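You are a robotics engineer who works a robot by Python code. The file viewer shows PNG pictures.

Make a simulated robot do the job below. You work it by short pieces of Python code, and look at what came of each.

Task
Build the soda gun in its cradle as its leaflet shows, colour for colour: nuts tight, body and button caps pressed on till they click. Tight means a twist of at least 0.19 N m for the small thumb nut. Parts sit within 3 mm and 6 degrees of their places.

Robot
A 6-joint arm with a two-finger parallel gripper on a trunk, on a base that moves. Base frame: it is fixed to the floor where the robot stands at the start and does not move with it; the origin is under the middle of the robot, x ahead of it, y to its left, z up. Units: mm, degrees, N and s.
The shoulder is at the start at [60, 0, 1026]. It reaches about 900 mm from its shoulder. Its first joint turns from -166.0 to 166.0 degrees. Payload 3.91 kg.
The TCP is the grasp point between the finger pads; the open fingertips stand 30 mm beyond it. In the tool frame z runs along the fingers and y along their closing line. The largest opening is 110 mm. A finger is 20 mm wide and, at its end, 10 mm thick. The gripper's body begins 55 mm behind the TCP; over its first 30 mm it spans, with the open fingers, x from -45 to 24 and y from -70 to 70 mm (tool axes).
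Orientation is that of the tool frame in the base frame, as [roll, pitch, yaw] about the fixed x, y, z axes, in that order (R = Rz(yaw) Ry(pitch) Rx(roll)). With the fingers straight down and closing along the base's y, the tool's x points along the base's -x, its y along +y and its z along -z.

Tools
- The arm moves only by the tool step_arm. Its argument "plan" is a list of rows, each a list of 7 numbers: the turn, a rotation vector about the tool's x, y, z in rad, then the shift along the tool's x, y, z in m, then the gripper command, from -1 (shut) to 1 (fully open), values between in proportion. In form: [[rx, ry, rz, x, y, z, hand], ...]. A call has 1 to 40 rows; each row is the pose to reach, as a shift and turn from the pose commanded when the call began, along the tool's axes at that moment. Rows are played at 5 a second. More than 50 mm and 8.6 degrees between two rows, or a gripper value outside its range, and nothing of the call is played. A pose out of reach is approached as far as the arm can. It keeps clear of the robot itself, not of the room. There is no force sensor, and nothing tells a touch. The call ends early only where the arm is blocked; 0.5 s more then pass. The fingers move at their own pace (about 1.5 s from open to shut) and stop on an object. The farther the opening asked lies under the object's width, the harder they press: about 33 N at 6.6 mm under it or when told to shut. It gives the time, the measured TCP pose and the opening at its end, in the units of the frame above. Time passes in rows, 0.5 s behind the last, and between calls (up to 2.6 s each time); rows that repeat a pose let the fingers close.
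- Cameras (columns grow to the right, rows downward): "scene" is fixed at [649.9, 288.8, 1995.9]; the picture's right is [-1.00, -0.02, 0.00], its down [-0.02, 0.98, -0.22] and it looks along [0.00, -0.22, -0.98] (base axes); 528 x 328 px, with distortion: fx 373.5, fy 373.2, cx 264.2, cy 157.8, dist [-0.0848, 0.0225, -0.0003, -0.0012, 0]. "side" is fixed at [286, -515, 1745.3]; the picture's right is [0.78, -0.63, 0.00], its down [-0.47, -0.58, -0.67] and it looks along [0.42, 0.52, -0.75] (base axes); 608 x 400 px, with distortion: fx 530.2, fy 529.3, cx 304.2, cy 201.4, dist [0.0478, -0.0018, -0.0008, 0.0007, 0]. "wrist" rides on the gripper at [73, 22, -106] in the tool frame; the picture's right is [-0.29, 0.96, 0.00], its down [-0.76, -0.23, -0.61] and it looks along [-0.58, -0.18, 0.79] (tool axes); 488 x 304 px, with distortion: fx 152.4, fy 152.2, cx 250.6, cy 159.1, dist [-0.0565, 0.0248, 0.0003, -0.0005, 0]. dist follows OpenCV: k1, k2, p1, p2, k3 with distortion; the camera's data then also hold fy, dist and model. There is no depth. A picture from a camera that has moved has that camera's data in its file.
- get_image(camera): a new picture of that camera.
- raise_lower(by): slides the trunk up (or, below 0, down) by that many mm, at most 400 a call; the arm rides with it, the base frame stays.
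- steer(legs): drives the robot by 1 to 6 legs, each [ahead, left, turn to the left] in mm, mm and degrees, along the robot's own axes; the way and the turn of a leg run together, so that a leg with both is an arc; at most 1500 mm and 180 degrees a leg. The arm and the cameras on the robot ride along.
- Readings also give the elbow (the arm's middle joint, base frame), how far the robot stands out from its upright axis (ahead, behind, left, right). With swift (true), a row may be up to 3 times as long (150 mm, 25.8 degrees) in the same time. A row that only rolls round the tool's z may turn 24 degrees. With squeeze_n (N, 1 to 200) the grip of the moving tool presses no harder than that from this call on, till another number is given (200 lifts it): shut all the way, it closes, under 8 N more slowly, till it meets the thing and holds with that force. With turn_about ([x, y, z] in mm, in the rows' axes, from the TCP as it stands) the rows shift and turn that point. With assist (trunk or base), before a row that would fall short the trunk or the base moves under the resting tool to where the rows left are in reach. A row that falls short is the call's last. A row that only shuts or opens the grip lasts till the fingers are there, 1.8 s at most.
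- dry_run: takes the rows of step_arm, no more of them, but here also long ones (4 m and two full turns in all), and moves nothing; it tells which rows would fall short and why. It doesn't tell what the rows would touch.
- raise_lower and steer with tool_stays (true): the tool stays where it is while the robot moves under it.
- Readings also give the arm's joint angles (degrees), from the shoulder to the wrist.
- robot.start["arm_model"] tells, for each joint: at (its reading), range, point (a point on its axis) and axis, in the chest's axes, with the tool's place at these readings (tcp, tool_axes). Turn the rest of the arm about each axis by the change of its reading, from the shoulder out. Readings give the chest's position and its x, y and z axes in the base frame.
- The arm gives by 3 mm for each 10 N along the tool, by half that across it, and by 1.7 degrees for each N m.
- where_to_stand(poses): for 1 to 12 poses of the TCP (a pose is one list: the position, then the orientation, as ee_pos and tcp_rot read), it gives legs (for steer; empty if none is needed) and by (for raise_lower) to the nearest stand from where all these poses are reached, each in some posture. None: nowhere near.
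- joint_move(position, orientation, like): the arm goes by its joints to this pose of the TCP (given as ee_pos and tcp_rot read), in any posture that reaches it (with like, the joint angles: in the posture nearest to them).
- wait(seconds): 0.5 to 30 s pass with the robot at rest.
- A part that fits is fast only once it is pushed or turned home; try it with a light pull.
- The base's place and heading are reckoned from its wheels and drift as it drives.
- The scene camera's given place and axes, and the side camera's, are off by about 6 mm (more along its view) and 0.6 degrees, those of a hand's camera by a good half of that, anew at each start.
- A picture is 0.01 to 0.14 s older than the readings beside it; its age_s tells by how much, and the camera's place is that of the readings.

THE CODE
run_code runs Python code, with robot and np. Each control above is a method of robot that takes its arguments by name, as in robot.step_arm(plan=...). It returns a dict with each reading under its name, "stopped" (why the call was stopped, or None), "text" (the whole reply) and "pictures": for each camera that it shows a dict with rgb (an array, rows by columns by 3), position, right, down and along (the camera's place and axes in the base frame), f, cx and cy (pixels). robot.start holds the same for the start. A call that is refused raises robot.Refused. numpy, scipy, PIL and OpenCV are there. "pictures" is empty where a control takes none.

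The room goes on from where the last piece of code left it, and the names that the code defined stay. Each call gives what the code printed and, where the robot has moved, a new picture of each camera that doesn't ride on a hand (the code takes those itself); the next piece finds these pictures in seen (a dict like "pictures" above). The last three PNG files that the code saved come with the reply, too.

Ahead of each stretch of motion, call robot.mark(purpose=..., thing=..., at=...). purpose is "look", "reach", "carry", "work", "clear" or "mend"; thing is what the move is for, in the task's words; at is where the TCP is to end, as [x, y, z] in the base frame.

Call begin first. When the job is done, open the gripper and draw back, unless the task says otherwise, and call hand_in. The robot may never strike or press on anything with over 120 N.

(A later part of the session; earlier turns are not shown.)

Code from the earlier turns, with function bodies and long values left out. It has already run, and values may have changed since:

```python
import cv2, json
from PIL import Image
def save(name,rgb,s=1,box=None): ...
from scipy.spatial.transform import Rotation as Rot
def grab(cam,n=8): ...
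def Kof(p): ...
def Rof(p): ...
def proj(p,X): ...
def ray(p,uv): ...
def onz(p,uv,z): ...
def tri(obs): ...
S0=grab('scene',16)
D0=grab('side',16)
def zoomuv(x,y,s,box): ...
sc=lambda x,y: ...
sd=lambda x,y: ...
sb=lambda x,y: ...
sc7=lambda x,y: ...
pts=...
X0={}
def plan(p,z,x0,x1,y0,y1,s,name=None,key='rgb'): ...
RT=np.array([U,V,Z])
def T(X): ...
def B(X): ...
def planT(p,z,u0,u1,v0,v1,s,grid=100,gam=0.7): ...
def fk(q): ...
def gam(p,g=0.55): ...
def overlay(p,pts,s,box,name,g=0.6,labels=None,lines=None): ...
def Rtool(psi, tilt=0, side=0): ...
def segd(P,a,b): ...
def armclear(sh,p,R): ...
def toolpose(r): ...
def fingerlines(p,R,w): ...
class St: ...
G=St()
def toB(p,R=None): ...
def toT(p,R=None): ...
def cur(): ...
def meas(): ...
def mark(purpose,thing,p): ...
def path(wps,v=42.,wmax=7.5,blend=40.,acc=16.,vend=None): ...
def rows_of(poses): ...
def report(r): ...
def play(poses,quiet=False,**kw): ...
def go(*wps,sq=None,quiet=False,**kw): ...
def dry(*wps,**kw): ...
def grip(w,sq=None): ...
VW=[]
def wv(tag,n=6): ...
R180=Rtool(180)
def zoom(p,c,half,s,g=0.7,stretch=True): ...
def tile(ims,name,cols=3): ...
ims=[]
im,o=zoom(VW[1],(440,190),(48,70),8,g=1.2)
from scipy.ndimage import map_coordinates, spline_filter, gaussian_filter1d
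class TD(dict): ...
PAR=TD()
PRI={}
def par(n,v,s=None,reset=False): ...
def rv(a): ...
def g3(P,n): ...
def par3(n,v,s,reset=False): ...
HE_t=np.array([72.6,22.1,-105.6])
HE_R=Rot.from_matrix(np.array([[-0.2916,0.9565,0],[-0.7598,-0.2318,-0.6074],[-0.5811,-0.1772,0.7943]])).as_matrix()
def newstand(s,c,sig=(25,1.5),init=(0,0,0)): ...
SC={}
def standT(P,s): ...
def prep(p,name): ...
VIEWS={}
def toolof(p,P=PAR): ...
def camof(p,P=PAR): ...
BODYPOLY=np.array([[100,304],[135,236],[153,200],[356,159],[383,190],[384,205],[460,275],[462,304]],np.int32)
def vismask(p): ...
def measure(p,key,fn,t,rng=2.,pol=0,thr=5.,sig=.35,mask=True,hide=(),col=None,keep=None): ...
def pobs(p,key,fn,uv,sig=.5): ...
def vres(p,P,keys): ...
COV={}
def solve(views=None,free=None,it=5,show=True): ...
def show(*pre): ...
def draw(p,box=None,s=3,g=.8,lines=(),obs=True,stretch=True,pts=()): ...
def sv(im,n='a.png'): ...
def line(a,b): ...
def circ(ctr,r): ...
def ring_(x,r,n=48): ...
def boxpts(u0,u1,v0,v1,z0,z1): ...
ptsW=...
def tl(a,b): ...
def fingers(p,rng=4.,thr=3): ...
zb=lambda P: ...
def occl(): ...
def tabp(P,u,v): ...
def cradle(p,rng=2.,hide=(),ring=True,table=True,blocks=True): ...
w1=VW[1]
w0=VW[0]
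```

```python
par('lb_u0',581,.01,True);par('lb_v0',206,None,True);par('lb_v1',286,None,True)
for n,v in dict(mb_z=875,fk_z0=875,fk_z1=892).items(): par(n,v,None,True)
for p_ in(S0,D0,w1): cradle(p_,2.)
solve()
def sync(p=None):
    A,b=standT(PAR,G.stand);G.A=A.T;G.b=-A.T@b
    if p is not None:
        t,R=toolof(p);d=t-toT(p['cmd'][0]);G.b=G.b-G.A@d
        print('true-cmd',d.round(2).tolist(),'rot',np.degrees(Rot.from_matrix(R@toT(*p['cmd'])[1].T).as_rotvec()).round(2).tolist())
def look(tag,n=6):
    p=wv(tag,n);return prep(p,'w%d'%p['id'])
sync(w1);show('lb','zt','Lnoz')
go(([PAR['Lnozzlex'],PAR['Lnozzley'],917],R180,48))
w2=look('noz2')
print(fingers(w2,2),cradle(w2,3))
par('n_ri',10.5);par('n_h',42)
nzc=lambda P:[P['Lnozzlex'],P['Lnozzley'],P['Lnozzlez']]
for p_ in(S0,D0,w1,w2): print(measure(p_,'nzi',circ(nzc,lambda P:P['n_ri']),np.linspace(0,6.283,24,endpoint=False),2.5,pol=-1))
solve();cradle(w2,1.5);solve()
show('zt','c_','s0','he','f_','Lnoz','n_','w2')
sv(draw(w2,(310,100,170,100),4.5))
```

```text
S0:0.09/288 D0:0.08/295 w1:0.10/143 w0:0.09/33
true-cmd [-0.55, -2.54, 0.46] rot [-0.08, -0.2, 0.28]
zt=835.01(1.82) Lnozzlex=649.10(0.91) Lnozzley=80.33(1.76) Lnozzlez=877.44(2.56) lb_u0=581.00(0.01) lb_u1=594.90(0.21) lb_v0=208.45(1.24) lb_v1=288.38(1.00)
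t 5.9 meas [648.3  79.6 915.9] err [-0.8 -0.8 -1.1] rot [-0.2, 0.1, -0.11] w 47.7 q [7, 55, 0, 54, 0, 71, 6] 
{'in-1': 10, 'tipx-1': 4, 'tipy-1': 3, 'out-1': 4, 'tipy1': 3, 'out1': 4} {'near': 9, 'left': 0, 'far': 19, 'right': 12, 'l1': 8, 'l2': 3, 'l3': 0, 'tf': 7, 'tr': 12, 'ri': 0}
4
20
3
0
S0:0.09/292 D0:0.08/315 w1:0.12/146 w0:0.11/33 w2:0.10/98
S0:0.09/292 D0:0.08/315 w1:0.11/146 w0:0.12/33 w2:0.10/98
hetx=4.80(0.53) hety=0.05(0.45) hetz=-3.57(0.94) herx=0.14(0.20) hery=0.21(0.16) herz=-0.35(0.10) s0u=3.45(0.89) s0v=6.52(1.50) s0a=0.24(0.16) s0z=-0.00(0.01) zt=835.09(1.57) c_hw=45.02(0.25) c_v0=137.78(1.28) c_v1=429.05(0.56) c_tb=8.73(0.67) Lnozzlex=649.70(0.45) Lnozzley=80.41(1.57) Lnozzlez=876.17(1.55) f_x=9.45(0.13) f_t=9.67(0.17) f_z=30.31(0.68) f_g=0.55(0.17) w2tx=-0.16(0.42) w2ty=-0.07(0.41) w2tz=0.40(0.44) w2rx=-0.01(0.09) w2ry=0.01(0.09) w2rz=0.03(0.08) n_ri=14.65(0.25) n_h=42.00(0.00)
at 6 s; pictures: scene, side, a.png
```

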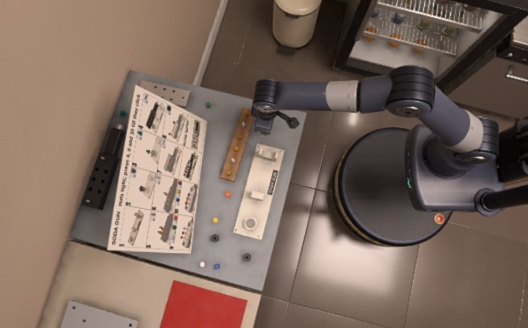

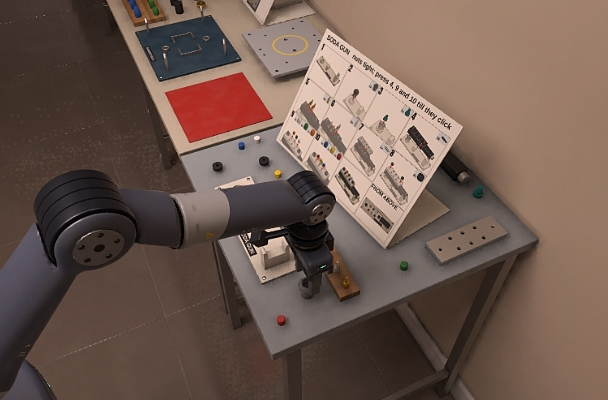

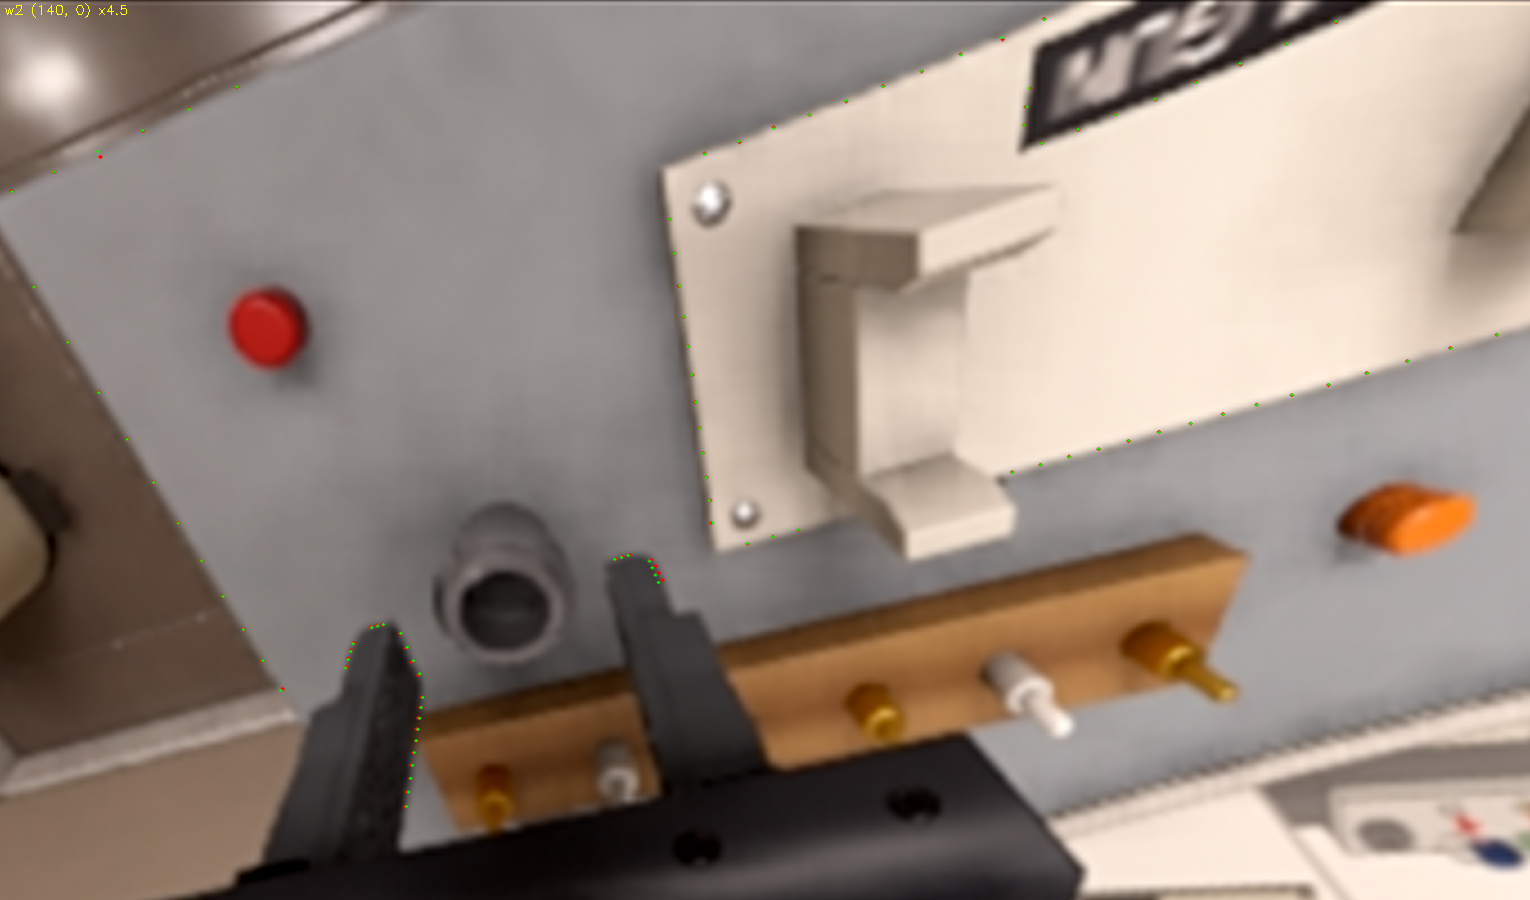

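```python
A24=np.linspace(0,2*np.pi,24,endpoint=False)
par('n_ri',10.5,None,True)
for p_ in(S0,D0,w1,w2): print(measure(p_,'nzi',circ(nzc,lambda P:P['n_ri']),A24,2.5,pol=1,thr=2.5),end=' ')
solve();show('zt','Lnoz','n_')
sync(w2)
x=np.array(nzc(PAR));zt=PAR['zt']
prof=lambda x,zr:[ring_([x[0],x[1],z],r) for z,r in zr]
tile([draw(p_,(x-[0,0,10],22,22),11,lines=prof(x,[(x[2],13.5),(x[2]-8,16),(zt,13)])) for p_ in(w1,w2,D0)],'a.png')
go(([x[0],x[1],zt+21+30],R180,44))
grip(0)
w3=look('nozgrip');sv(draw(w3,(260,130,70,60),8),'b.png')
```

```text
24 24 24 24 S0:0.09/312 D0:0.07/319 w1:0.11/167 w0:0.11/33 w2:0.10/122
zt=835.13(1.56) Lnozzlex=649.61(0.34) Lnozzley=79.84(1.54) Lnozzlez=877.09(1.48) n_ri=11.00(0.11) n_h=42.00(0.00)
true-cmd [-0.59, -1.26, -1.0] rot [-0.19, 0.07, -0.08]
t 7.1 meas [648.   78.8 886.5] err [-1.6 -1.   0.4] rot [-0.3, 0.2, -0.06] w 44.5 q [8, 57, 0, 55, 0, 68, 6] 
t 7.7 meas [647.8  79.1 887. ] err [-1.8 -0.8  0.9] rot [-0.2, 0.0, -0.06] w 34.8 q [8, 57, 0, 55, 0, 68, 6]
at 8 s; pictures: scene, side, a.png, b.png
```

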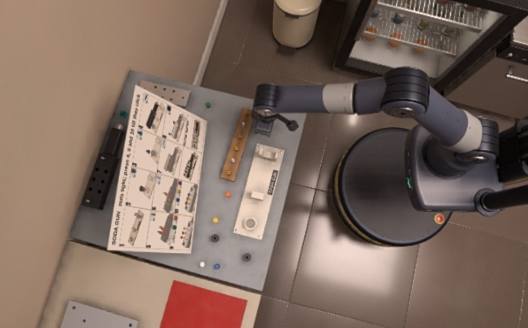

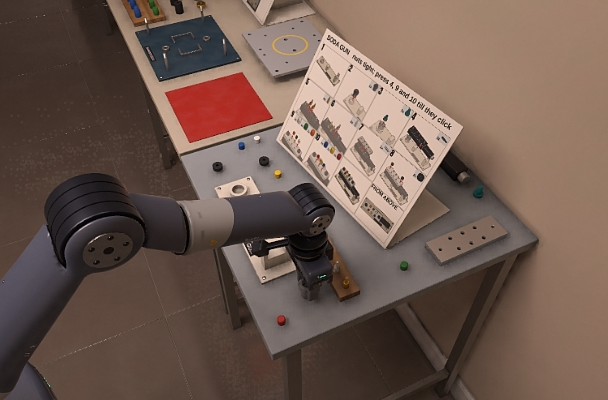

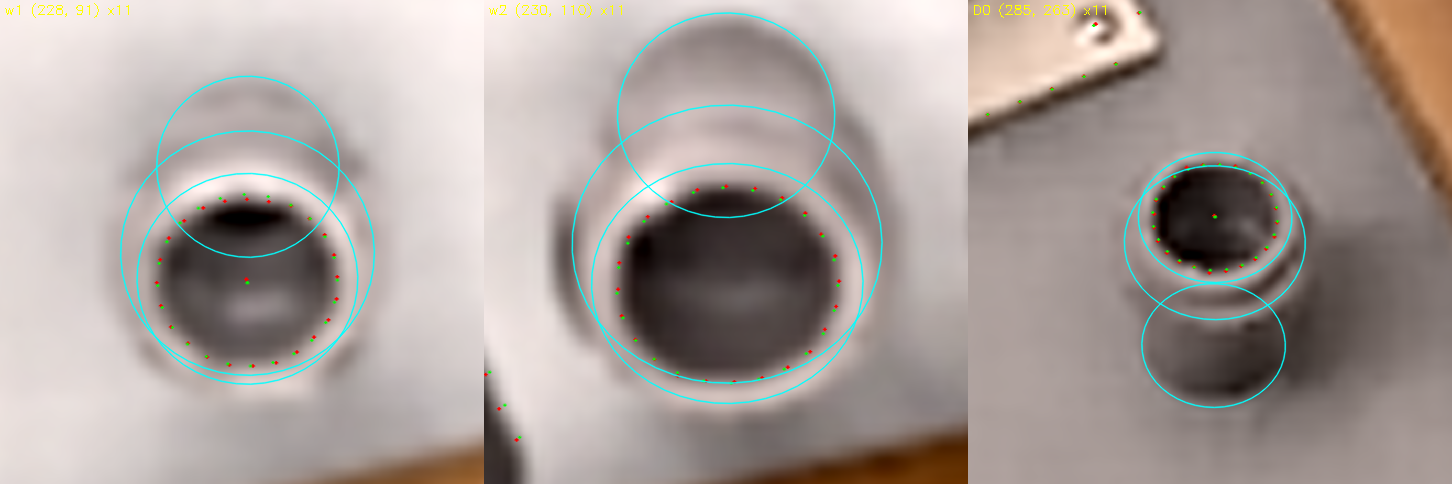

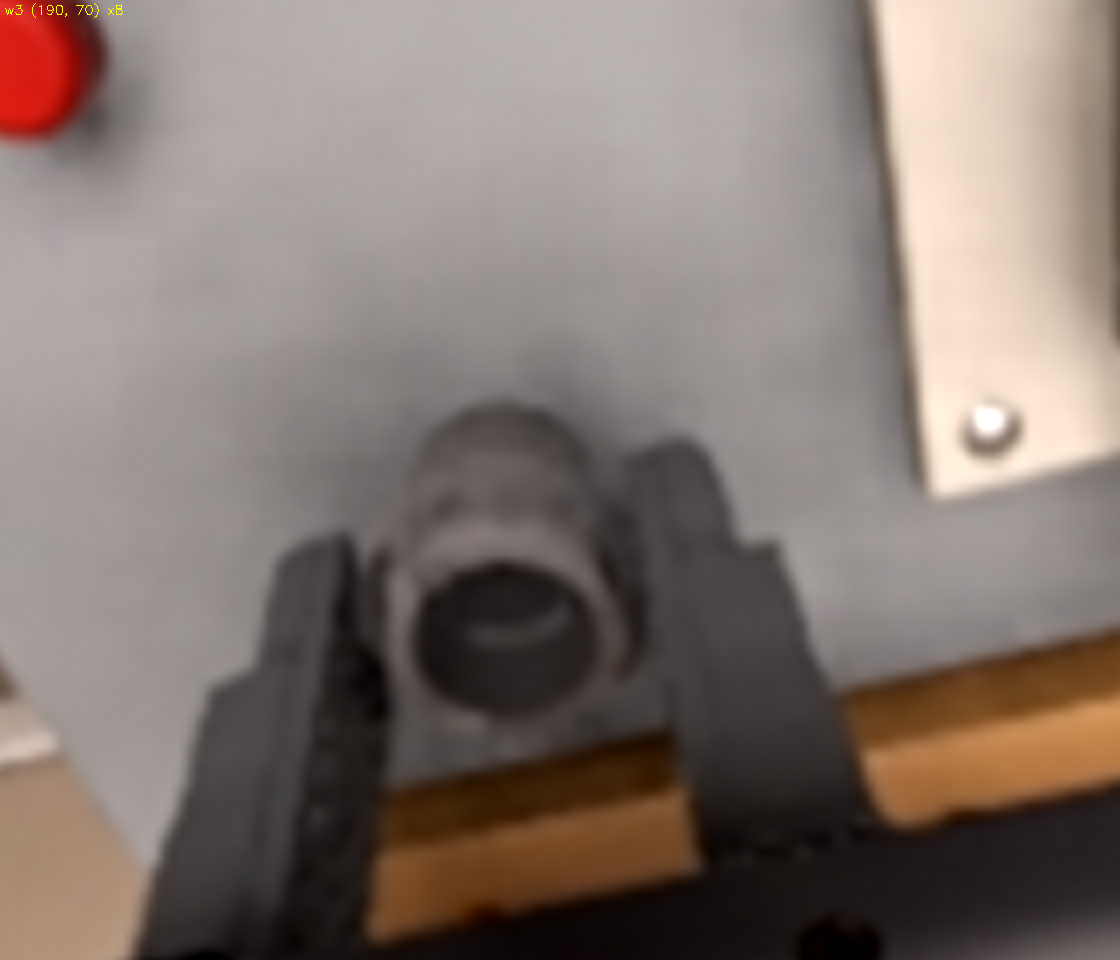

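```python
fingers(w3,1.5);cradle(w3,3)
par('ng_u',PAR['Lnozzlex'],2.);par('ng_v',PAR['Lnozzley'],2.)
ngc=lambda P:[P['ng_u'],P['ng_v'],P['Lnozzlez']]
print(measure(w3,'nzi',circ(ngc,lambda P:P['n_ri']),A24,2.5,pol=1,thr=2.5))
solve();cradle(w3,1.5);solve();show('ng','Lnoz','zt')
def inhand(p,X): t,R=toolof(p);return R.T@(np.array(X,float)-t)
print(inhand(w3,ngc(PAR)))
sync(w3)
mark('carry','nozzle',[621,389,894])
x=cur()[0]
go(([x[0],x[1],972],),([621,389,972],),([621,389,945],),blend=35)
w4=look('ring1');print(cradle(w4,4));solve();print(cradle(w4,1.5));solve()
show('zt','c_','s0','he','r_','w4')
sv(draw(w4,(244,100,244,100),3.2))
```

```text
21
S0:0.09/312 D0:0.07/319 w1:0.10/167 w0:0.12/33 w2:0.09/122 w3:0.09/111
S0:0.09/312 D0:0.08/319 w1:0.11/167 w0:0.12/33 w2:0.10/122 w3:0.10/109
zt=836.67(1.29) Lnozzlex=649.53(0.32) Lnozzley=80.55(1.18) Lnozzlez=878.67(1.25) ng_u=649.57(0.43) ng_v=80.41(1.18)
[-0.1 -0.1  9.8]
true-cmd [-1.3, -1.14, 1.38] rot [-0.23, -0.07, -0.03]
t 11.3 meas [621.8 389.1 946. ] err [0.8 0.1 1. ] rot [-0.3, 0.0, -0.06] w 34.8 q [-20, 71, 0, 18, 0, 91, 34] 
{'near': 40, 'left': 12, 'far': 24, 'right': 2, 'l1': 12, 'l2': 3, 'l3': 3, 'tf': 42, 'tr': 23, 'ri': 18}
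S0:0.10/312 D0:0.08/319 w1:0.11/167 w0:0.12/33 w2:0.10/122 w3:0.11/109 w4:0.10/179
{'near': 40, 'left': 12, 'far': 24, 'right': 2, 'l1': 12, 'l2': 3, 'l3': 3, 'tf': 42, 'tr': 22, 'ri': 18}
S0:0.10/312 D0:0.08/319 w1:0.11/167 w0:0.13/33 w2:0.10/122 w3:0.10/109 w4:0.10/178
hetx=5.46(0.38) hety=-0.47(0.28) hetz=-4.32(0.86) herx=0.18(0.11) hery=-0.01(0.10) herz=-0.32(0.08) s0u=4.66(0.51) s0v=8.01(0.50) s0a=0.15(0.10) s0z=-0.00(0.01) zt=837.69(1.08) c_hw=44.68(0.11) c_v0=138.98(0.48) c_v1=428.50(0.24) c_tb=9.32(0.43) r_i=13.78(0.13) r_o=20.00(0.00) r_z=859.56(1.10) w4tx=0.12(0.45) w4ty=0.32(0.50) w4tz=-0.31(0.44) w4rx=0.00(0.08) w4ry=-0.01(0.09) w4rz=0.10(0.06)
at 11 s; pictures: scene, side, a.png
```

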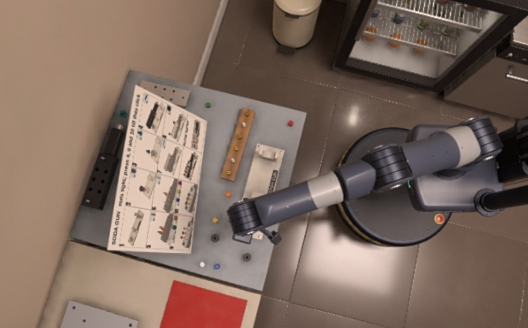

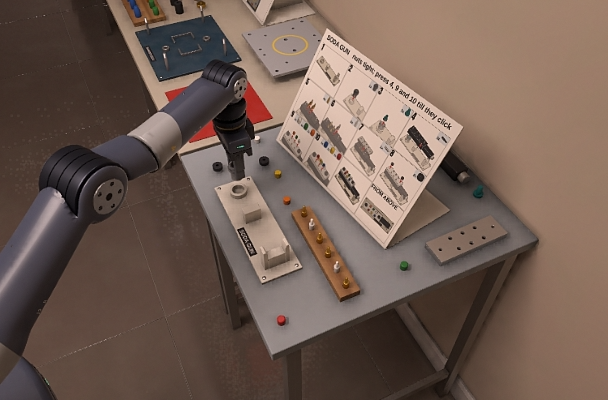

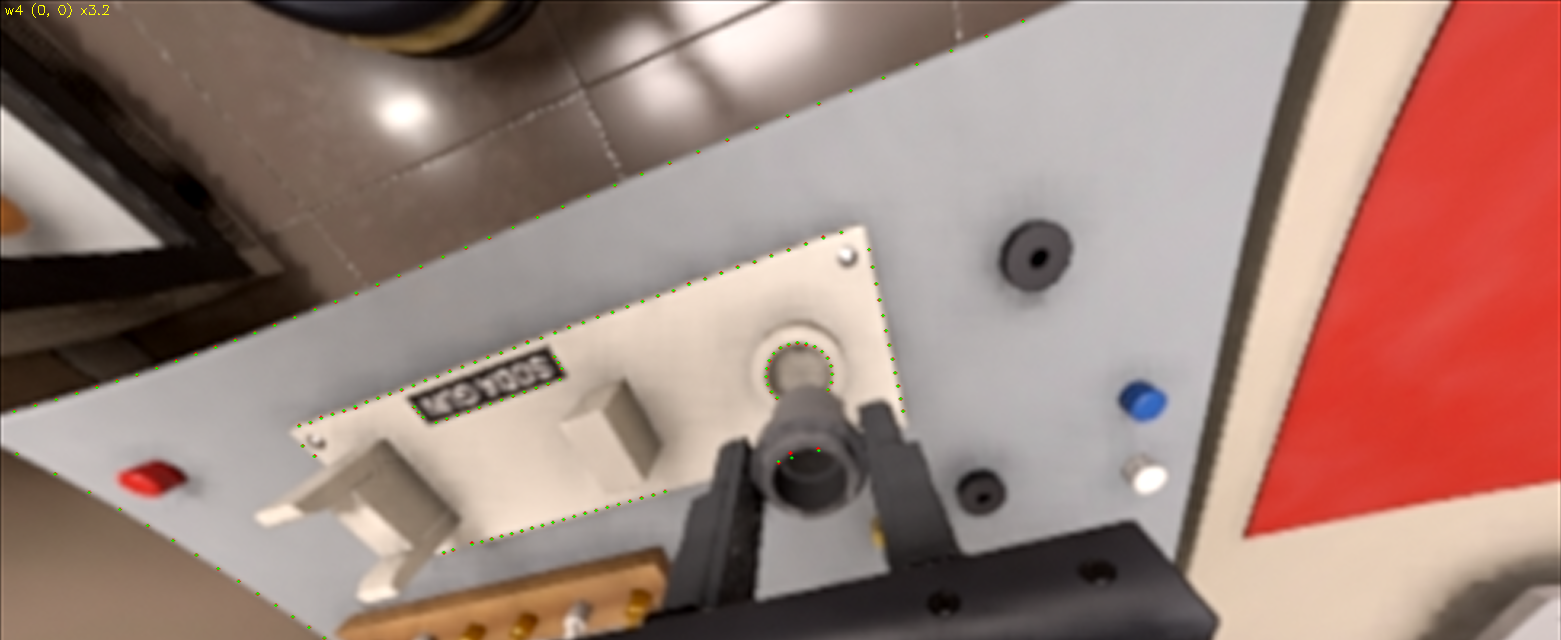

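```python
def hcyl(p,x,r,z0,z1):  # hull points of a held cylinder (tool frame)
    t,R=toolof(p);return np.vstack([ring_([x[0],x[1],z],r,16) for z in(z0,z1)])@R.T+t
print(cradle(w4,1.5,hide=[hcyl(w4,[0,0],18,8,30),hcyl(w4,[0,0],13.5,30,52)]),fingers(w4,1.5))
h=inhand(w3,ngc(PAR))
par('nh_x',h[0],2);par('nh_y',h[1],2)
def held_circ(ctr,r): return lambda P,c,t:(np.array(ctr(P),float)+r(P)*np.c_[np.cos(t),-np.sin(t),0*t])@c['R'].T+c['t']
def zin(P,p,z): t,R=toolof(p,P);return t[2]-z
print(measure(w4,'nzi',held_circ(lambda P:[P['nh_x'],P['nh_y'],zin(P,w3,P['Lnozzlez'])],lambda P:P['n_ri']),A24,2.5,pol=1,thr=2.5))
solve();show('nh','zt','he','r_')
h=inhand(w3,ngc(PAR));print('in hand at grip',h)
t,R=toolof(w4);hb=np.array([PAR['nh_x'],PAR['nh_y'],h[2]+PAR['Lnozzlez']-PAR['zt']])
print('bottom now',(t+R@hb).round(2).tolist(),'ring floor',zb(PAR));sync(w4)
tile([draw(w3,(250,135,25,35),11),draw(w4,(250,128,25,35),11,lines=[ring_(t+R@hb,12.5)])],'a.png')
```

```text
{'near': 40, 'left': 12, 'far': 21, 'right': 2, 'l1': 12, 'l2': 3, 'l3': 3, 'tf': 42, 'tr': 22, 'ri': 15} {'in-1': 10, 'tipx-1': 4, 'tipy-1': 3, 'out-1': 4, 'tipy1': 3, 'out1': 4}
19
S0:0.10/312 D0:0.08/319 w1:0.11/167 w0:0.10/33 w2:0.10/122 w3:0.11/109 w4:0.11/219
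hetx=5.73(0.36) hety=-0.50(0.28) hetz=-4.75(0.84) herx=0.18(0.11) hery=-0.03(0.10) herz=-0.30(0.08) zt=838.11(1.06) r_i=13.74(0.14) r_o=20.00(0.00) r_z=859.92(1.08) nh_x=0.60(0.49) nh_y=0.12(0.22)
in hand at grip [0.6 0.  8.6]
bottom now [623.82, 392.05, 893.99] ring floor 847.4437299449554
true-cmd [1.12, 0.83, 1.03] rot [-0.26, -0.07, 0.03]
at 11 s; pictures: a.png
```

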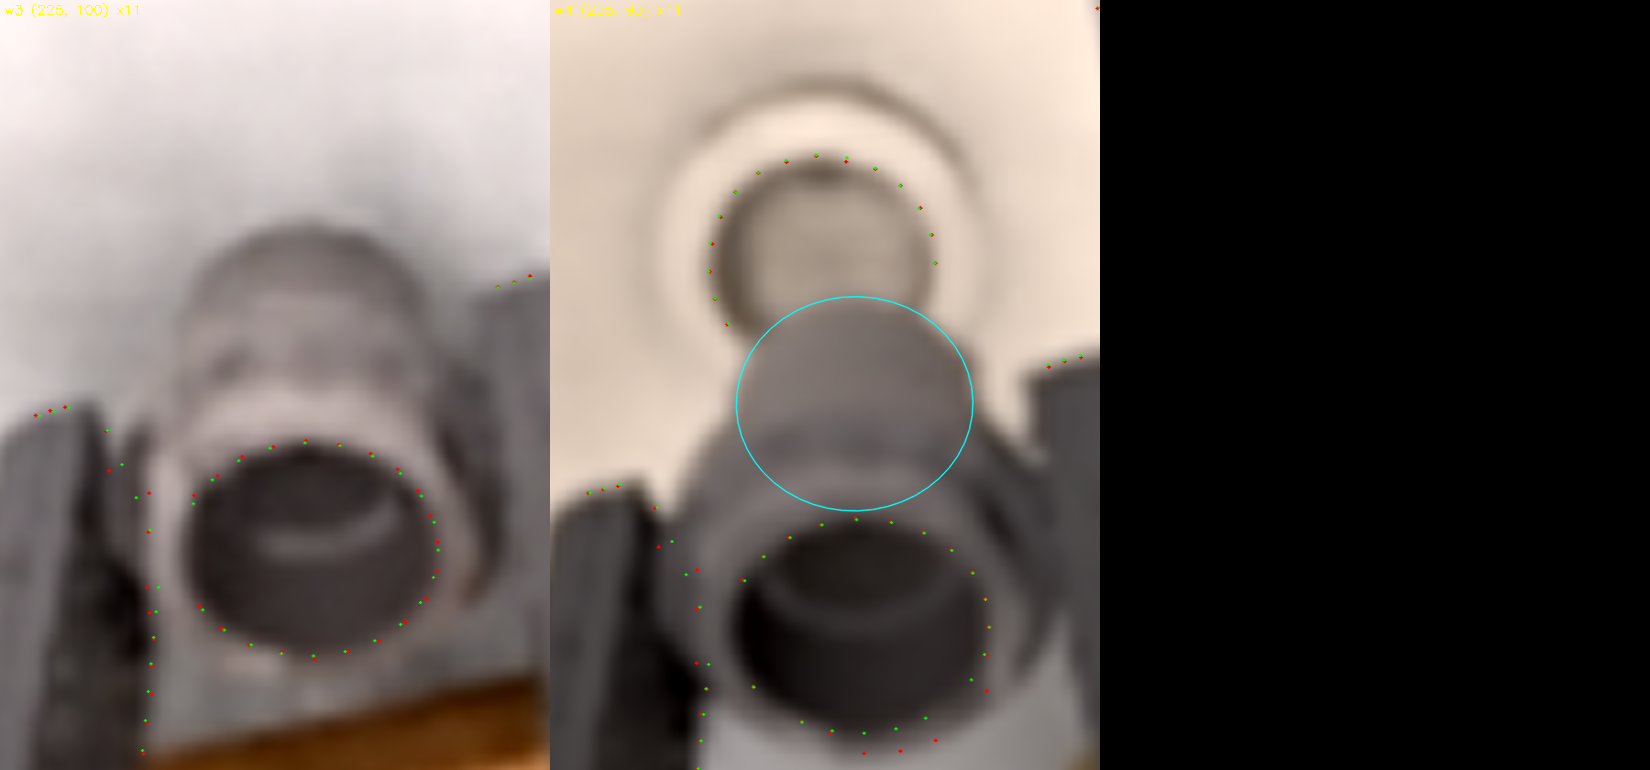

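```python
for p_ in(w3,w4):
    for k in('Fin-1','Ftipx-1'): p_['obs'].pop(k,None)
solve();show('nh','zt','he','r_','f_')
h=inhand(w3,ngc(PAR));hb=np.array([PAR['nh_x'],PAR['nh_y'],h[2]+PAR['Lnozzlez']-PAR['zt']])
def aim(p,hx,target):
    """TCP aim (table frame) that brings the held point hx to target, from view p"""
    sync(p);t,R=toolof(p);return t+np.array(target,float)-(t+R@hx)
go((aim(w4,hb,[621,389,PAR['r_z']+5]),))
w5=look('ring2');hid=[hcyl(w5,[0,0],18,8,30),hcyl(w5,[0,0],13.5,30,52)]
cradle(w5,3,hide=hid);solve(it=2,show=False);print(cradle(w5,1.5,hide=hid));solve()
t,R=toolof(w5);print('bottom now',(t+R@hb).round(2).tolist(),'ring top',PAR['r_z']);sync(w5)
sv(draw(w5,(250,128,40,40),12,lines=[ring_(t+R@hb,12.5),ring_([621,389,PAR['r_z']],20)]))
```

```text
S0:0.10/312 D0:0.08/319 w1:0.11/167 w0:0.11/33 w2:0.10/122 w3:0.08/95 w4:0.11/205
hetx=5.48(0.39) hety=-0.56(0.29) hetz=-4.43(0.88) herx=0.17(0.11) hery=-0.02(0.10) herz=-0.29(0.08) zt=837.80(1.09) f_x=9.36(0.12) f_t=9.90(0.13) f_z=30.30(0.68) f_g=0.74(0.17) r_i=13.73(0.14) r_o=20.00(0.00) r_z=859.59(1.11) nh_x=0.37(0.51) nh_y=0.05(0.22)
true-cmd [1.1, 0.83, 1.01] rot [-0.26, -0.07, 0.03]
t 12.4 meas [621.9 389.4 914.1] err [ 0.5  0.2 -1.4] rot [-0.3, 0.0, -0.06] w 34.8 q [-20, 71, 0, 24, 0, 86, 34] 
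{'near': 40, 'left': 9, 'far': 21, 'right': 2, 'l1': 12, 'l2': 3, 'l3': 3, 'tf': 36, 'tr': 20, 'ri': 1}
S0:0.10/312 D0:0.08/319 w1:0.11/167 w0:0.13/33 w2:0.10/122 w3:0.09/95 w4:0.10/205 w5:0.11/147
bottom now [621.62, 388.25, 863.18] ring top 859.4118887489685
true-cmd [1.31, 0.17, -0.4] rot [-0.28, -0.02, 0.01]
at 12 s; pictures: scene, side, a.png
```

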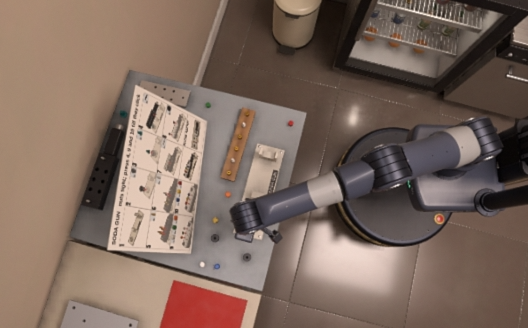

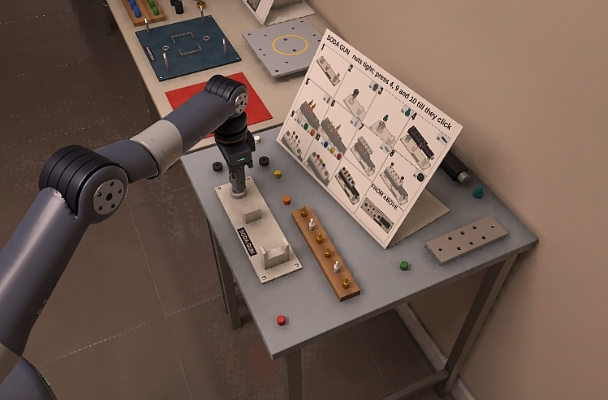

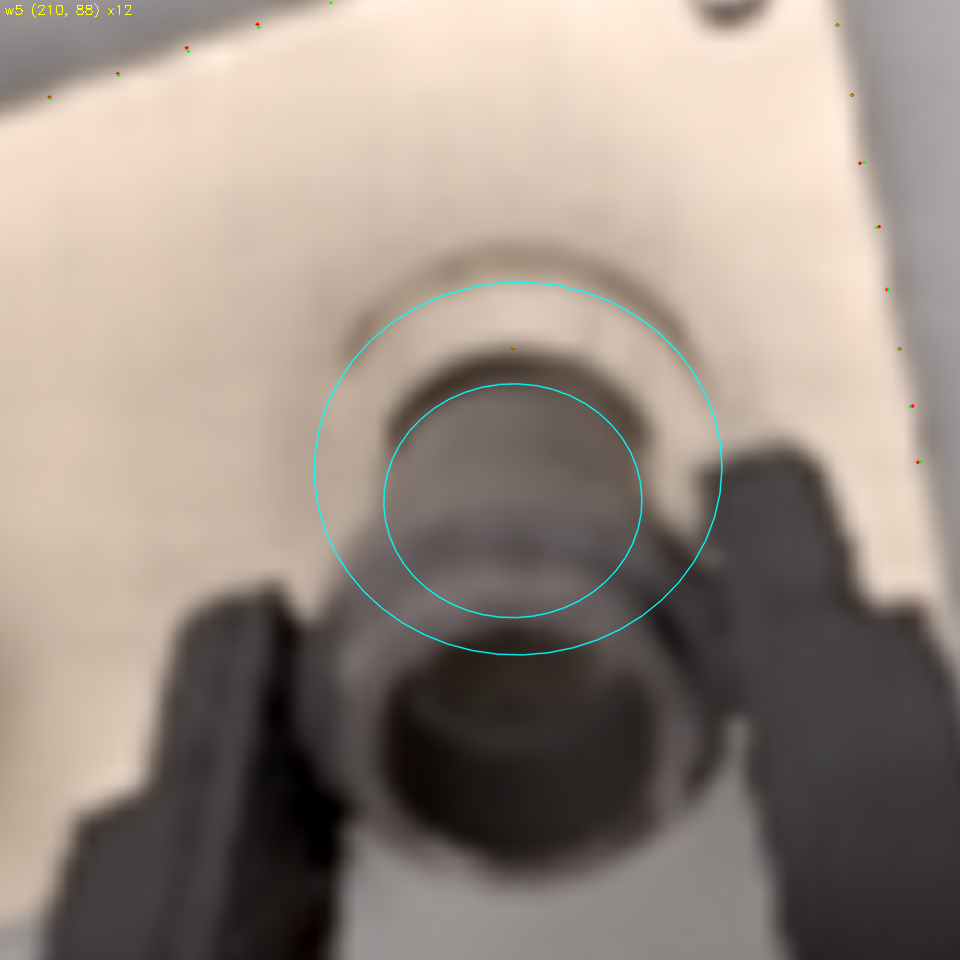

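```python
a=aim(w5,hb,[621,389,zb(PAR)-1.5]);x=cur()[0]
go(([a[0],a[1],x[2]-3],),(a,),v=8,blend=2)
w6=look('ring3');hid=[hcyl(w6,[0,0],18,8,30),hcyl(w6,[0,0],13.5,30,52)]
cradle(w6,3,hide=hid,ring=False);solve(it=2,show=False);cradle(w6,1.5,hide=hid,ring=False)
par('np_u',621,1);par('np_v',389,1);par('np_z',zb(PAR)+41,3)
npc=lambda P:[P['np_u'],P['np_v'],P['np_z']]
print(measure(w6,'nzi',circ(npc,lambda P:P['n_ri']),A24,2.5,pol=1,thr=2.5));solve();show('np')
t,R=toolof(w6);print('bottom now',(t+R@hb).round(2).tolist(),'floor',zb(PAR))
sv(draw(w6,(250,128,40,40),12,lines=[ring_([621,389,PAR['r_z']],20)]))
```

```text
true-cmd [1.31, 0.17, -0.4] rot [-0.28, -0.02, 0.01]
t 13.3 meas [621.9 389.2 908.5] err [ 0.5 -0.  12.2] rot [-0.4, -0.5, -0.17] w 34.8 q [-20, 71, 0, 24, -1, 85, 34] 
8
S0:0.10/312 D0:0.08/319 w1:0.12/167 w0:0.13/33 w2:0.10/122 w3:0.08/95 w4:0.10/205 w5:0.10/147 w6:0.10/149
np_u=620.49(0.76) np_v=389.75(0.37) np_z=886.71(1.65)
bottom now [621.62, 388.14, 857.41] floor 847.0080890888308
at 13 s; pictures: scene, side, a.png
```

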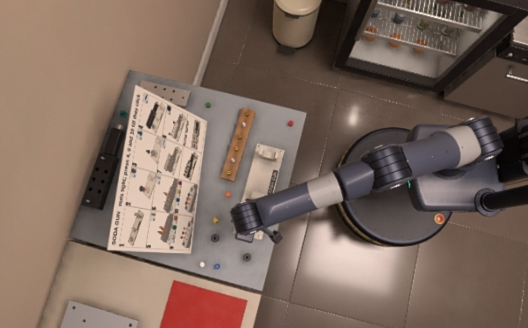

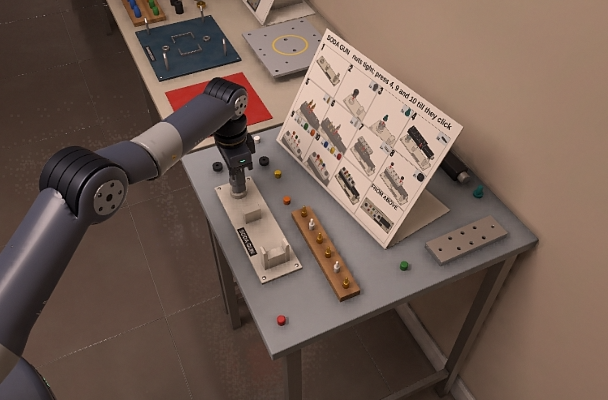

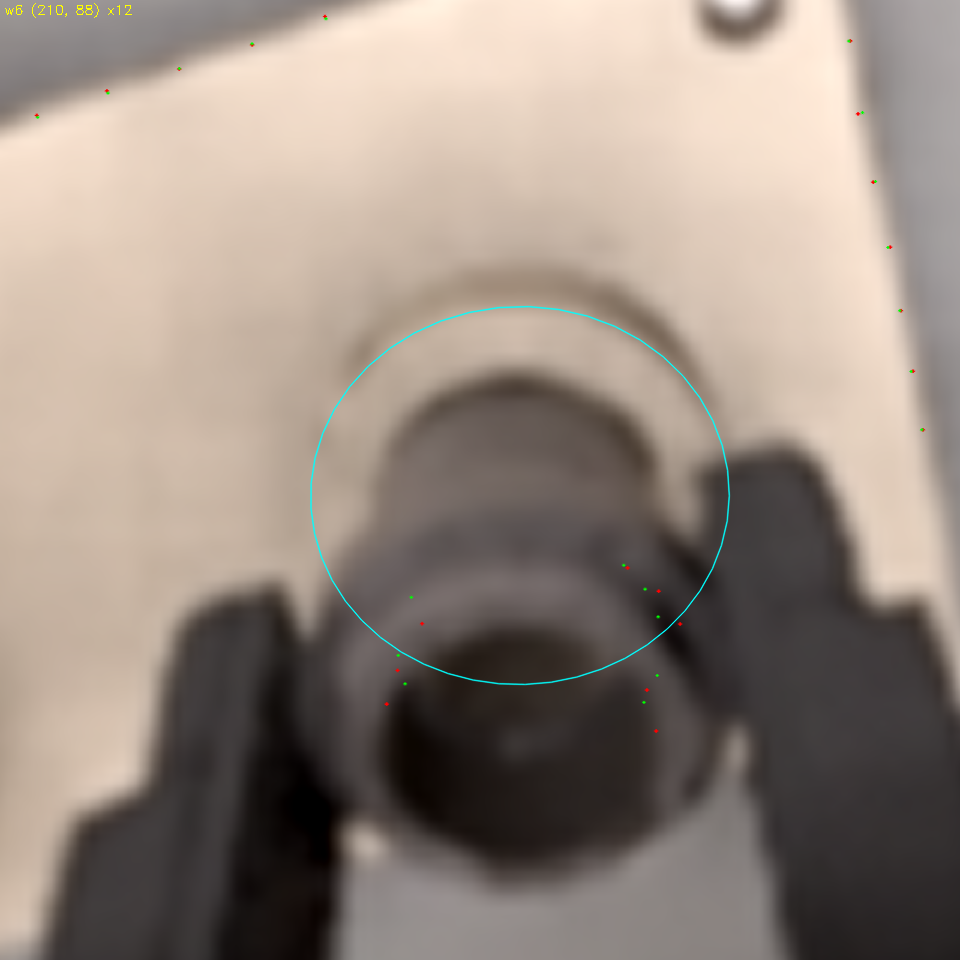

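```python
w6['obs'].pop('nzi')
mark('mend','nozzle',[621,389,897])
x=cur()[0]
go(([x[0]-1.2,x[1]+.8,x[2]+13.5],),v=14)
w7=look('ring4');hid=[hcyl(w7,[0,0],18,8,30),hcyl(w7,[0,0],13.5,30,52)]
cradle(w7,3,hide=hid,ring=False);solve(it=2,show=False);cradle(w7,1.5,hide=hid,ring=False);solve()
t,R=toolof(w7);print('bottom now',(t+R@hb).round(2).tolist())
def rect(p,c,z,half=22,s=10,g=1.,lines=(),stretch=True):
    """plan view at height z; up = +u, left = +v"""
    cam=camof(p);hu,hv=(half,half) if np.isscalar(half) else half
    us=c[0]+hu-(np.arange(int(2*hu*s))+.5)/s;vs=c[1]+hv-(np.arange(int(2*hv*s))+.5)/s
    Gd=np.stack(np.meshgrid(us,vs,indexing='ij'),-1).reshape(-1,2)
    uv=proj(cam,np.c_[Gd,np.full(len(Gd),z)]).reshape(len(us),len(vs),2).astype(np.float32)
    im=cv2.remap(p['f64'].astype(np.float32),uv[...,0],uv[...,1],cv2.INTER_CUBIC);im=(np.clip(im,0,255)/255)**g
    if stretch: lo,hi=np.percentile(im,.2),np.percentile(im,99.8);im=(im-lo)/(hi-lo)
    im=np.ascontiguousarray(np.clip(im*255,0,255).astype(np.uint8))
    for L in lines:
        q=np.c_[(c[1]+hv-L[:,1])*s-.5,(c[0]+hu-L[:,0])*s-.5];cv2.polylines(im,[np.round(q*16).astype(np.int32)],False,(0,255,255),1,cv2.LINE_AA,4)
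    cv2.putText(im,p['name'],(4,14),0,.45,(255,255,0),1)
    return im
tile([rect(p_,[621,389],PAR['r_z'],25,10,.7,[ring_([621,389,0],13.75),ring_([621,389,0],20)]) for p_ in(w4,w5,w6,w7,D0,S0)],'a.png')
```

```text
t 14.0 meas [620.5 389.3 910.4] err [ 0.4 -0.7  0.6] rot [-0.2, 0.1, -0.16] w 34.8 q [-20, 70, 0, 24, 0, 85, 34] 
S0:0.10/312 D0:0.08/319 w1:0.12/167 w0:0.13/33 w2:0.11/122 w3:0.09/95 w4:0.10/205 w5:0.10/147 w6:0.10/141 w7:0.08/142
bottom now [619.42, 389.26, 859.52]
at 14 s; pictures: scene, side, a.png
```

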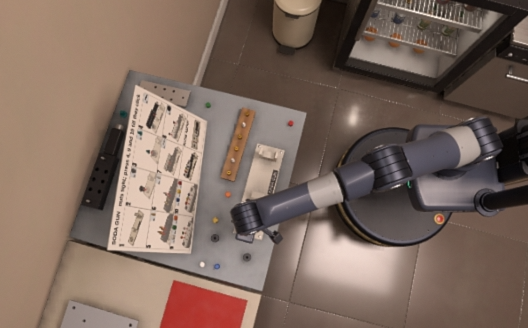

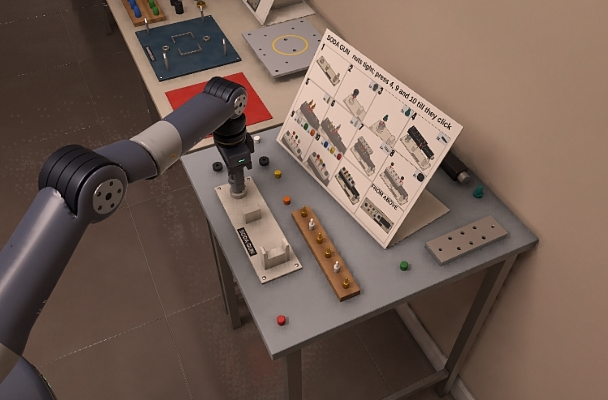

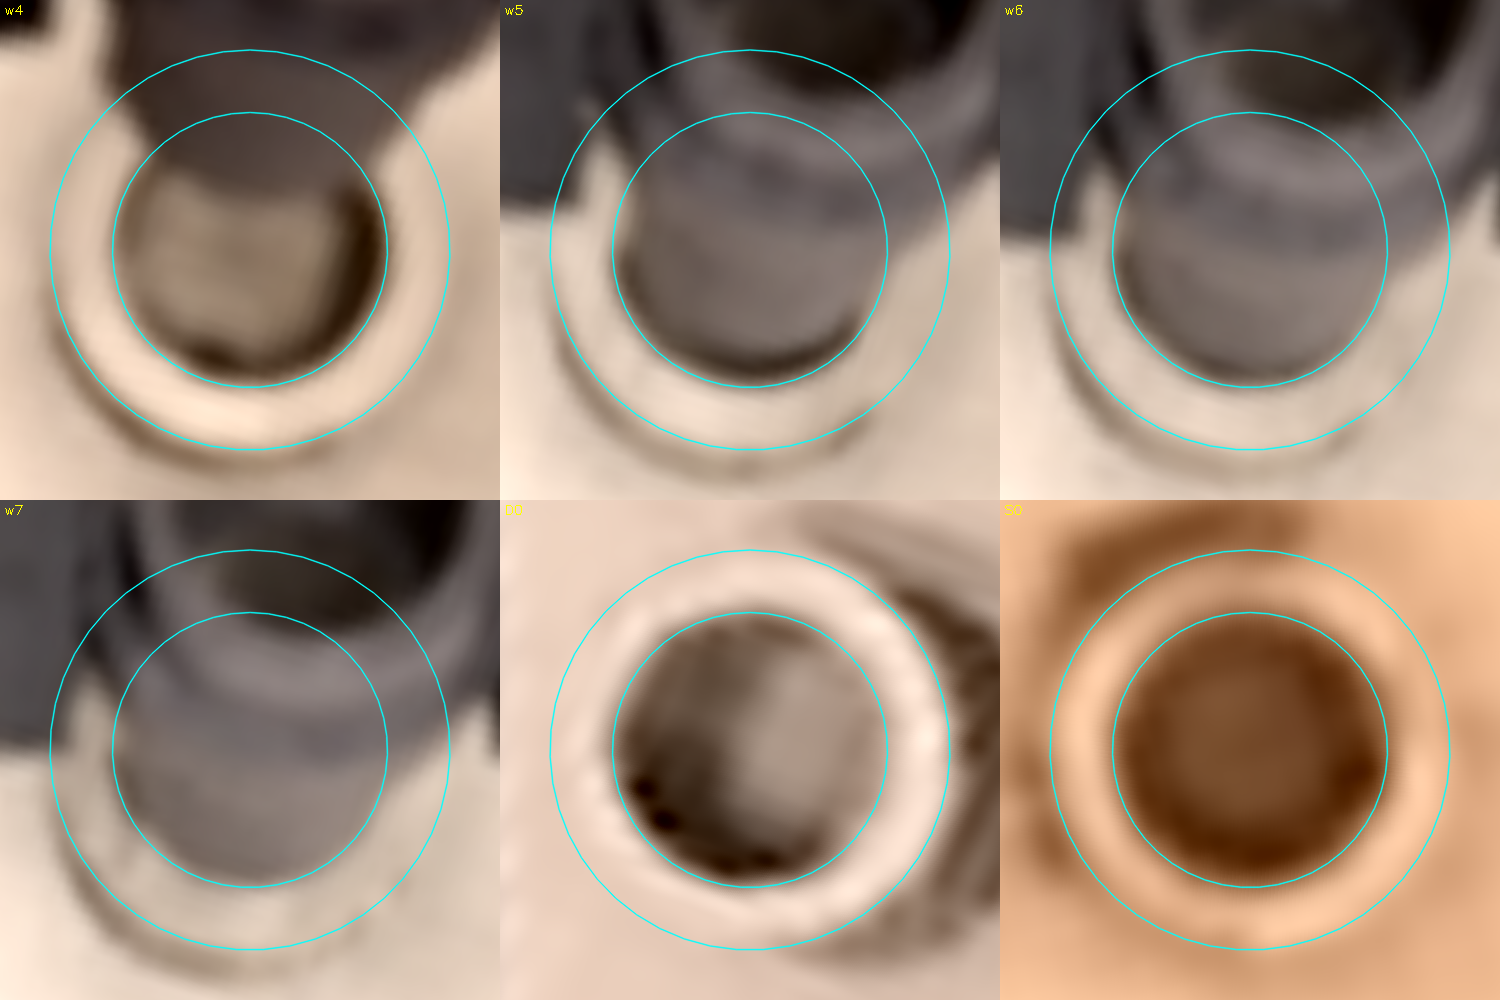

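```python
A_,b_=standT(PAR,0)
prev=None
for p_ in VW:
    t,R=toolof(p_);c=A_@p_['cmd'][0]+b_;ee=A_@p_['tool'][0]+b_;cm=A_@(p_['position']-p_['tm'][1]@HE_t)+b_
    print(p_['name'],'move',(c-prev) if prev is not None else '','true-cmd',(t-c).round(2).tolist(),'ee-true',(ee-t).round(1),'cam-true',(cm-t).round(1),'rot',np.degrees(Rot.from_matrix(R@(A_@p_['cmd'][1]).T).as_rotvec()).round(2).tolist(),p_.get('q'));prev=c
# nozzle foot silhouette
def facing(p,X,half=75,n=13):
    c=camof(p)['position'];a=np.arctan2(c[1]-X[1],c[0]-X[0]);return a+np.radians(np.linspace(-half,half,n))
par('n_rb',13);par('nb_x',.3,2);par('nb_y',0,2)
for p_ in(w1,w2,D0): print(measure(p_,'nzb',circ(lambda P:[P['Lnozzlex'],P['Lnozzley'],P['zt']],lambda P:P['n_rb']),facing(p_,nzc(PAR),60),1.5,pol=1,thr=1.5,sig=.6),end=' ')
print(measure(w3,'nzb',circ(lambda P:[P['ng_u'],P['ng_v'],P['zt']],lambda P:P['n_rb']),facing(w3,nzc(PAR),60),1.5,pol=1,thr=1.5,sig=.6))
solve();show('n_','zt','Lnoz','ng','c_','r_')
tile([rect(p_,nzc(PAR),PAR['zt'],25,10,.7,[ring_(nzc(PAR),13)]) for p_ in(w1,w2,w3,D0)],'a.png')
```

```text
w0 move  true-cmd [-0.15, 0.44, 0.3] ee-true [ 0.2 -0.4 -0.3] cam-true [-0.2  0.4  0.3] rot [0.01, 0.0, 0.02] None
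w1 move [ 345.   233.7 -197.6] true-cmd [-0.65, -2.59, 0.3] ee-true [-0.4  0.5  0.6] cam-true [ 0.6 -0.4 -0.2] rot [-0.08, -0.21, 0.19] [7.4, 52.0, 0.0, 50.5, -0.1, 77.3, 5.8]
w2 move [ -2.5  -2.2 -48.5] true-cmd [-0.81, -1.32, -0.39] ee-true [ 0.   0.6 -0.7] cam-true [ 0.6 -0.3 -1.3] rot [-0.18, 0.09, -0.14] [7.4, 54.9, 0.0, 54.1, -0.2, 71.1, 6.3]
w3 move [  0.5  -1.  -29.4] true-cmd [-1.5, -1.21, 1.64] ee-true [-0.3  0.4 -0.8] cam-true [ 0.5 -0.2  1.7] rot [-0.23, -0.08, -0.1] [7.5, 56.9, 0.0, 55.4, -0.2, 67.7, 6.3]
w4 move [-27.5 308.6  56.5] true-cmd [0.38, 1.07, 1.05] ee-true [ 0.4 -0.9 -0.1] cam-true [ 1.  -0.2  0.6] rot [-0.26, -0.06, -0.0] [-20.0, 70.7, 0.0, 18.1, -0.2, 91.2, 33.7]
w5 move [ -2.8  -3.1 -29.1] true-cmd [0.96, 0.29, -0.19] ee-true [-0.4 -0.1 -1.3] cam-true [-0.3  0.1  0.2] rot [-0.29, -0.02, -0.01] [-19.9, 70.6, 0.0, 23.5, -0.2, 85.9, 33.6]
w6 move [ -0.6   0.8 -17.8] true-cmd [1.09, -0.43, 11.8] ee-true [-0.6  0.4  0.4] cam-true [ 0.2  0.1 -0.2] rot [-0.4, -0.46, -0.07] [-20.0, 70.9, 0.0, 24.2, -0.6, 84.6, 33.9]
w7 move [-1.2  0.8 13.5] true-cmd [0.53, -0.25, 0.27] ee-true [-0.2 -0.5  0.3] cam-true [-1.2  0.5  0.9] rot [-0.3, -0.01, -0.01] [-20.1, 70.4, 0.0, 24.5, -0.2, 85.2, 33.8]
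12 13 13 13
S0:0.10/312 D0:0.08/332 w1:0.12/179 w0:0.13/33 w2:0.10/135 w3:0.10/108 w4:0.10/205 w5:0.10/147 w6:0.10/141 w7:0.08/142
zt=837.76(1.01) c_hw=44.70(0.08) c_v0=138.75(0.38) c_v1=428.52(0.22) c_tb=9.28(0.30) Lnozzlex=649.54(0.27) Lnozzley=81.52(0.45) Lnozzlez=879.59(1.02) r_i=13.71(0.13) r_o=20.00(0.00) r_z=859.61(1.03) n_ri=11.04(0.08) n_h=42.00(0.00) ng_u=649.65(0.35) ng_v=81.27(0.48) n_rb=12.58(0.24)
at 14 s; pictures: a.png
```

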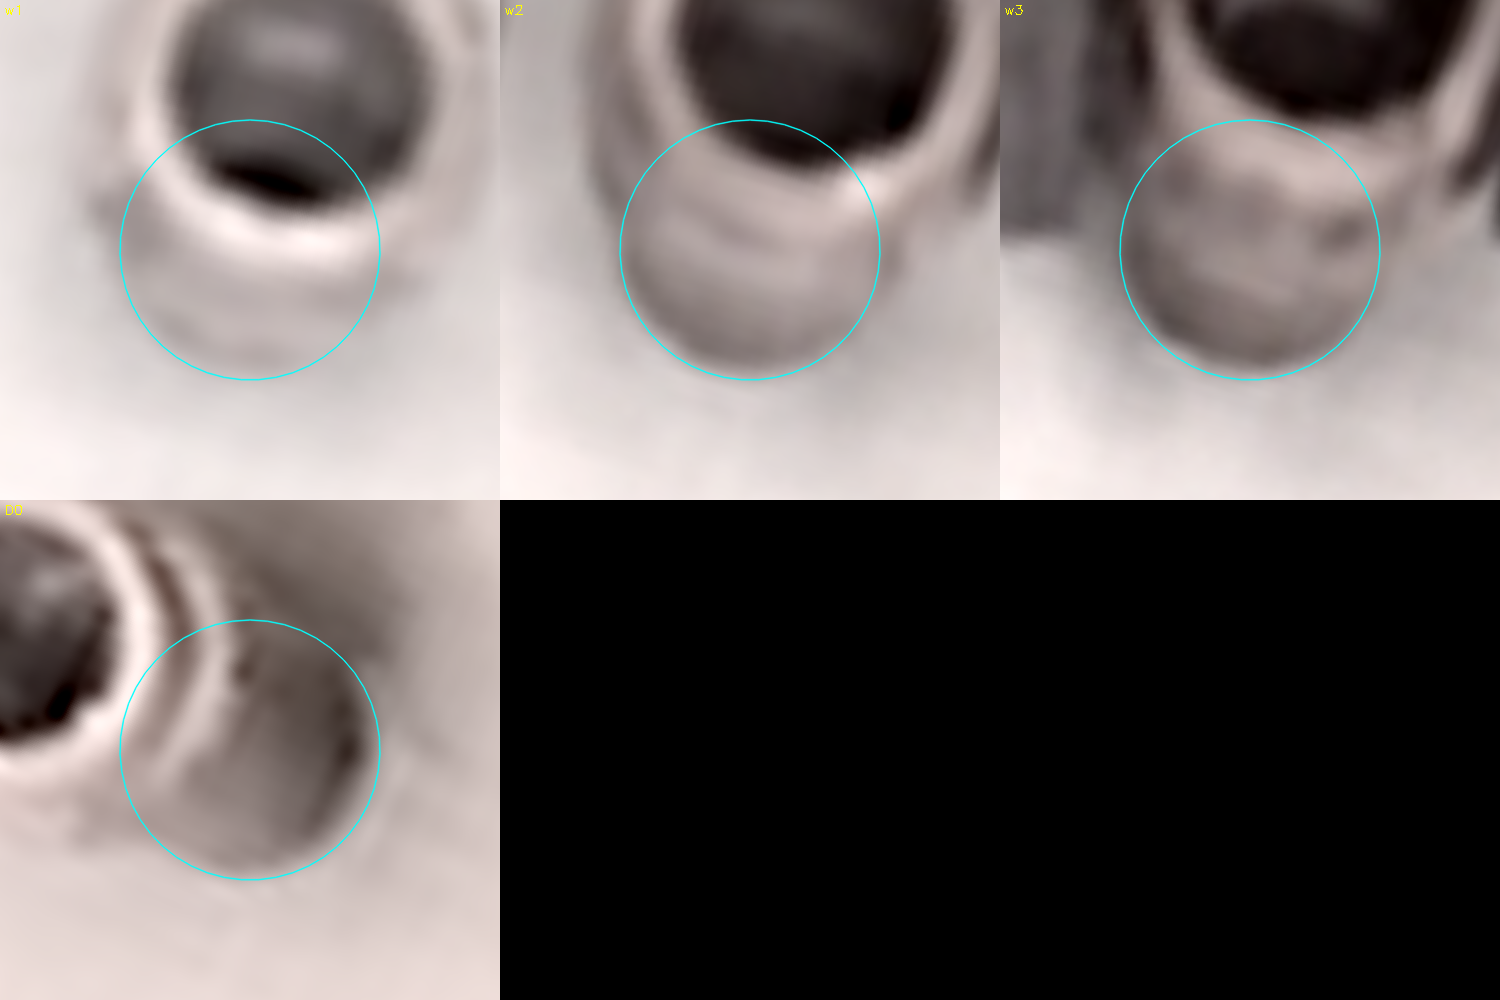

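```python
sync(w7);x=cur()[0];print(x)
go(([x[0]+.8,x[1]-.1,x[2]-1],),([x[0]+.8,x[1]-.1,x[2]-6.5],),v=4,blend=1)
def quick(tag,hide=(),ring=False,free=None,fn=None):
    p=look(tag);hid=[h(p) for h in hide];fr=lambda k:k.startswith(p['name']+'t') or k.startswith(p['name']+'r') or (free is not None and free(k))
    for rg in(4,2,1.5):
        cradle(p,rg,hide=hid,ring=ring)
        if fn: fn(p,rg)
        solve([p],fr,show=False)
    t,R=toolof(p);print(p['name'],'tool',t.round(2).tolist(),'res %.2f'%np.median(abs(vres(p,PAR,list(p['obs'])))),'n',sum(len(o['t']) for o in p['obs'].values()))
    return p
HN=[lambda p:hcyl(p,[0,0],18,8,30),lambda p:hcyl(p,[0,0],13.5,30,52)]
w8=quick('ring5',HN);t,R=toolof(w8);print('bottom now',(t+R@hb).round(2).tolist())
tile([rect(p_,[621,389],PAR['r_z'],25,10,.7,[ring_([621,389,0],13.75),ring_([621,389,0],20)]) for p_ in(w6,w7,w8)],'a.png')
```

```text
true-cmd [0.53, -0.26, 0.23] rot [-0.3, -0.01, -0.01]
[619.8 389.5 910.5]
t 14.6 meas [621.3 388.1 908.7] err [ 0.7 -1.3  4.8] rot [-0.1, -0.1, -0.06] w 34.8 q [-20, 71, 0, 24, 0, 85, 34] 
w8 tool [620.47, 389.66, 908.62] res 0.09 n 141
bottom now [620.19, 389.58, 857.65]
at 15 s; pictures: scene, side, a.png
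```

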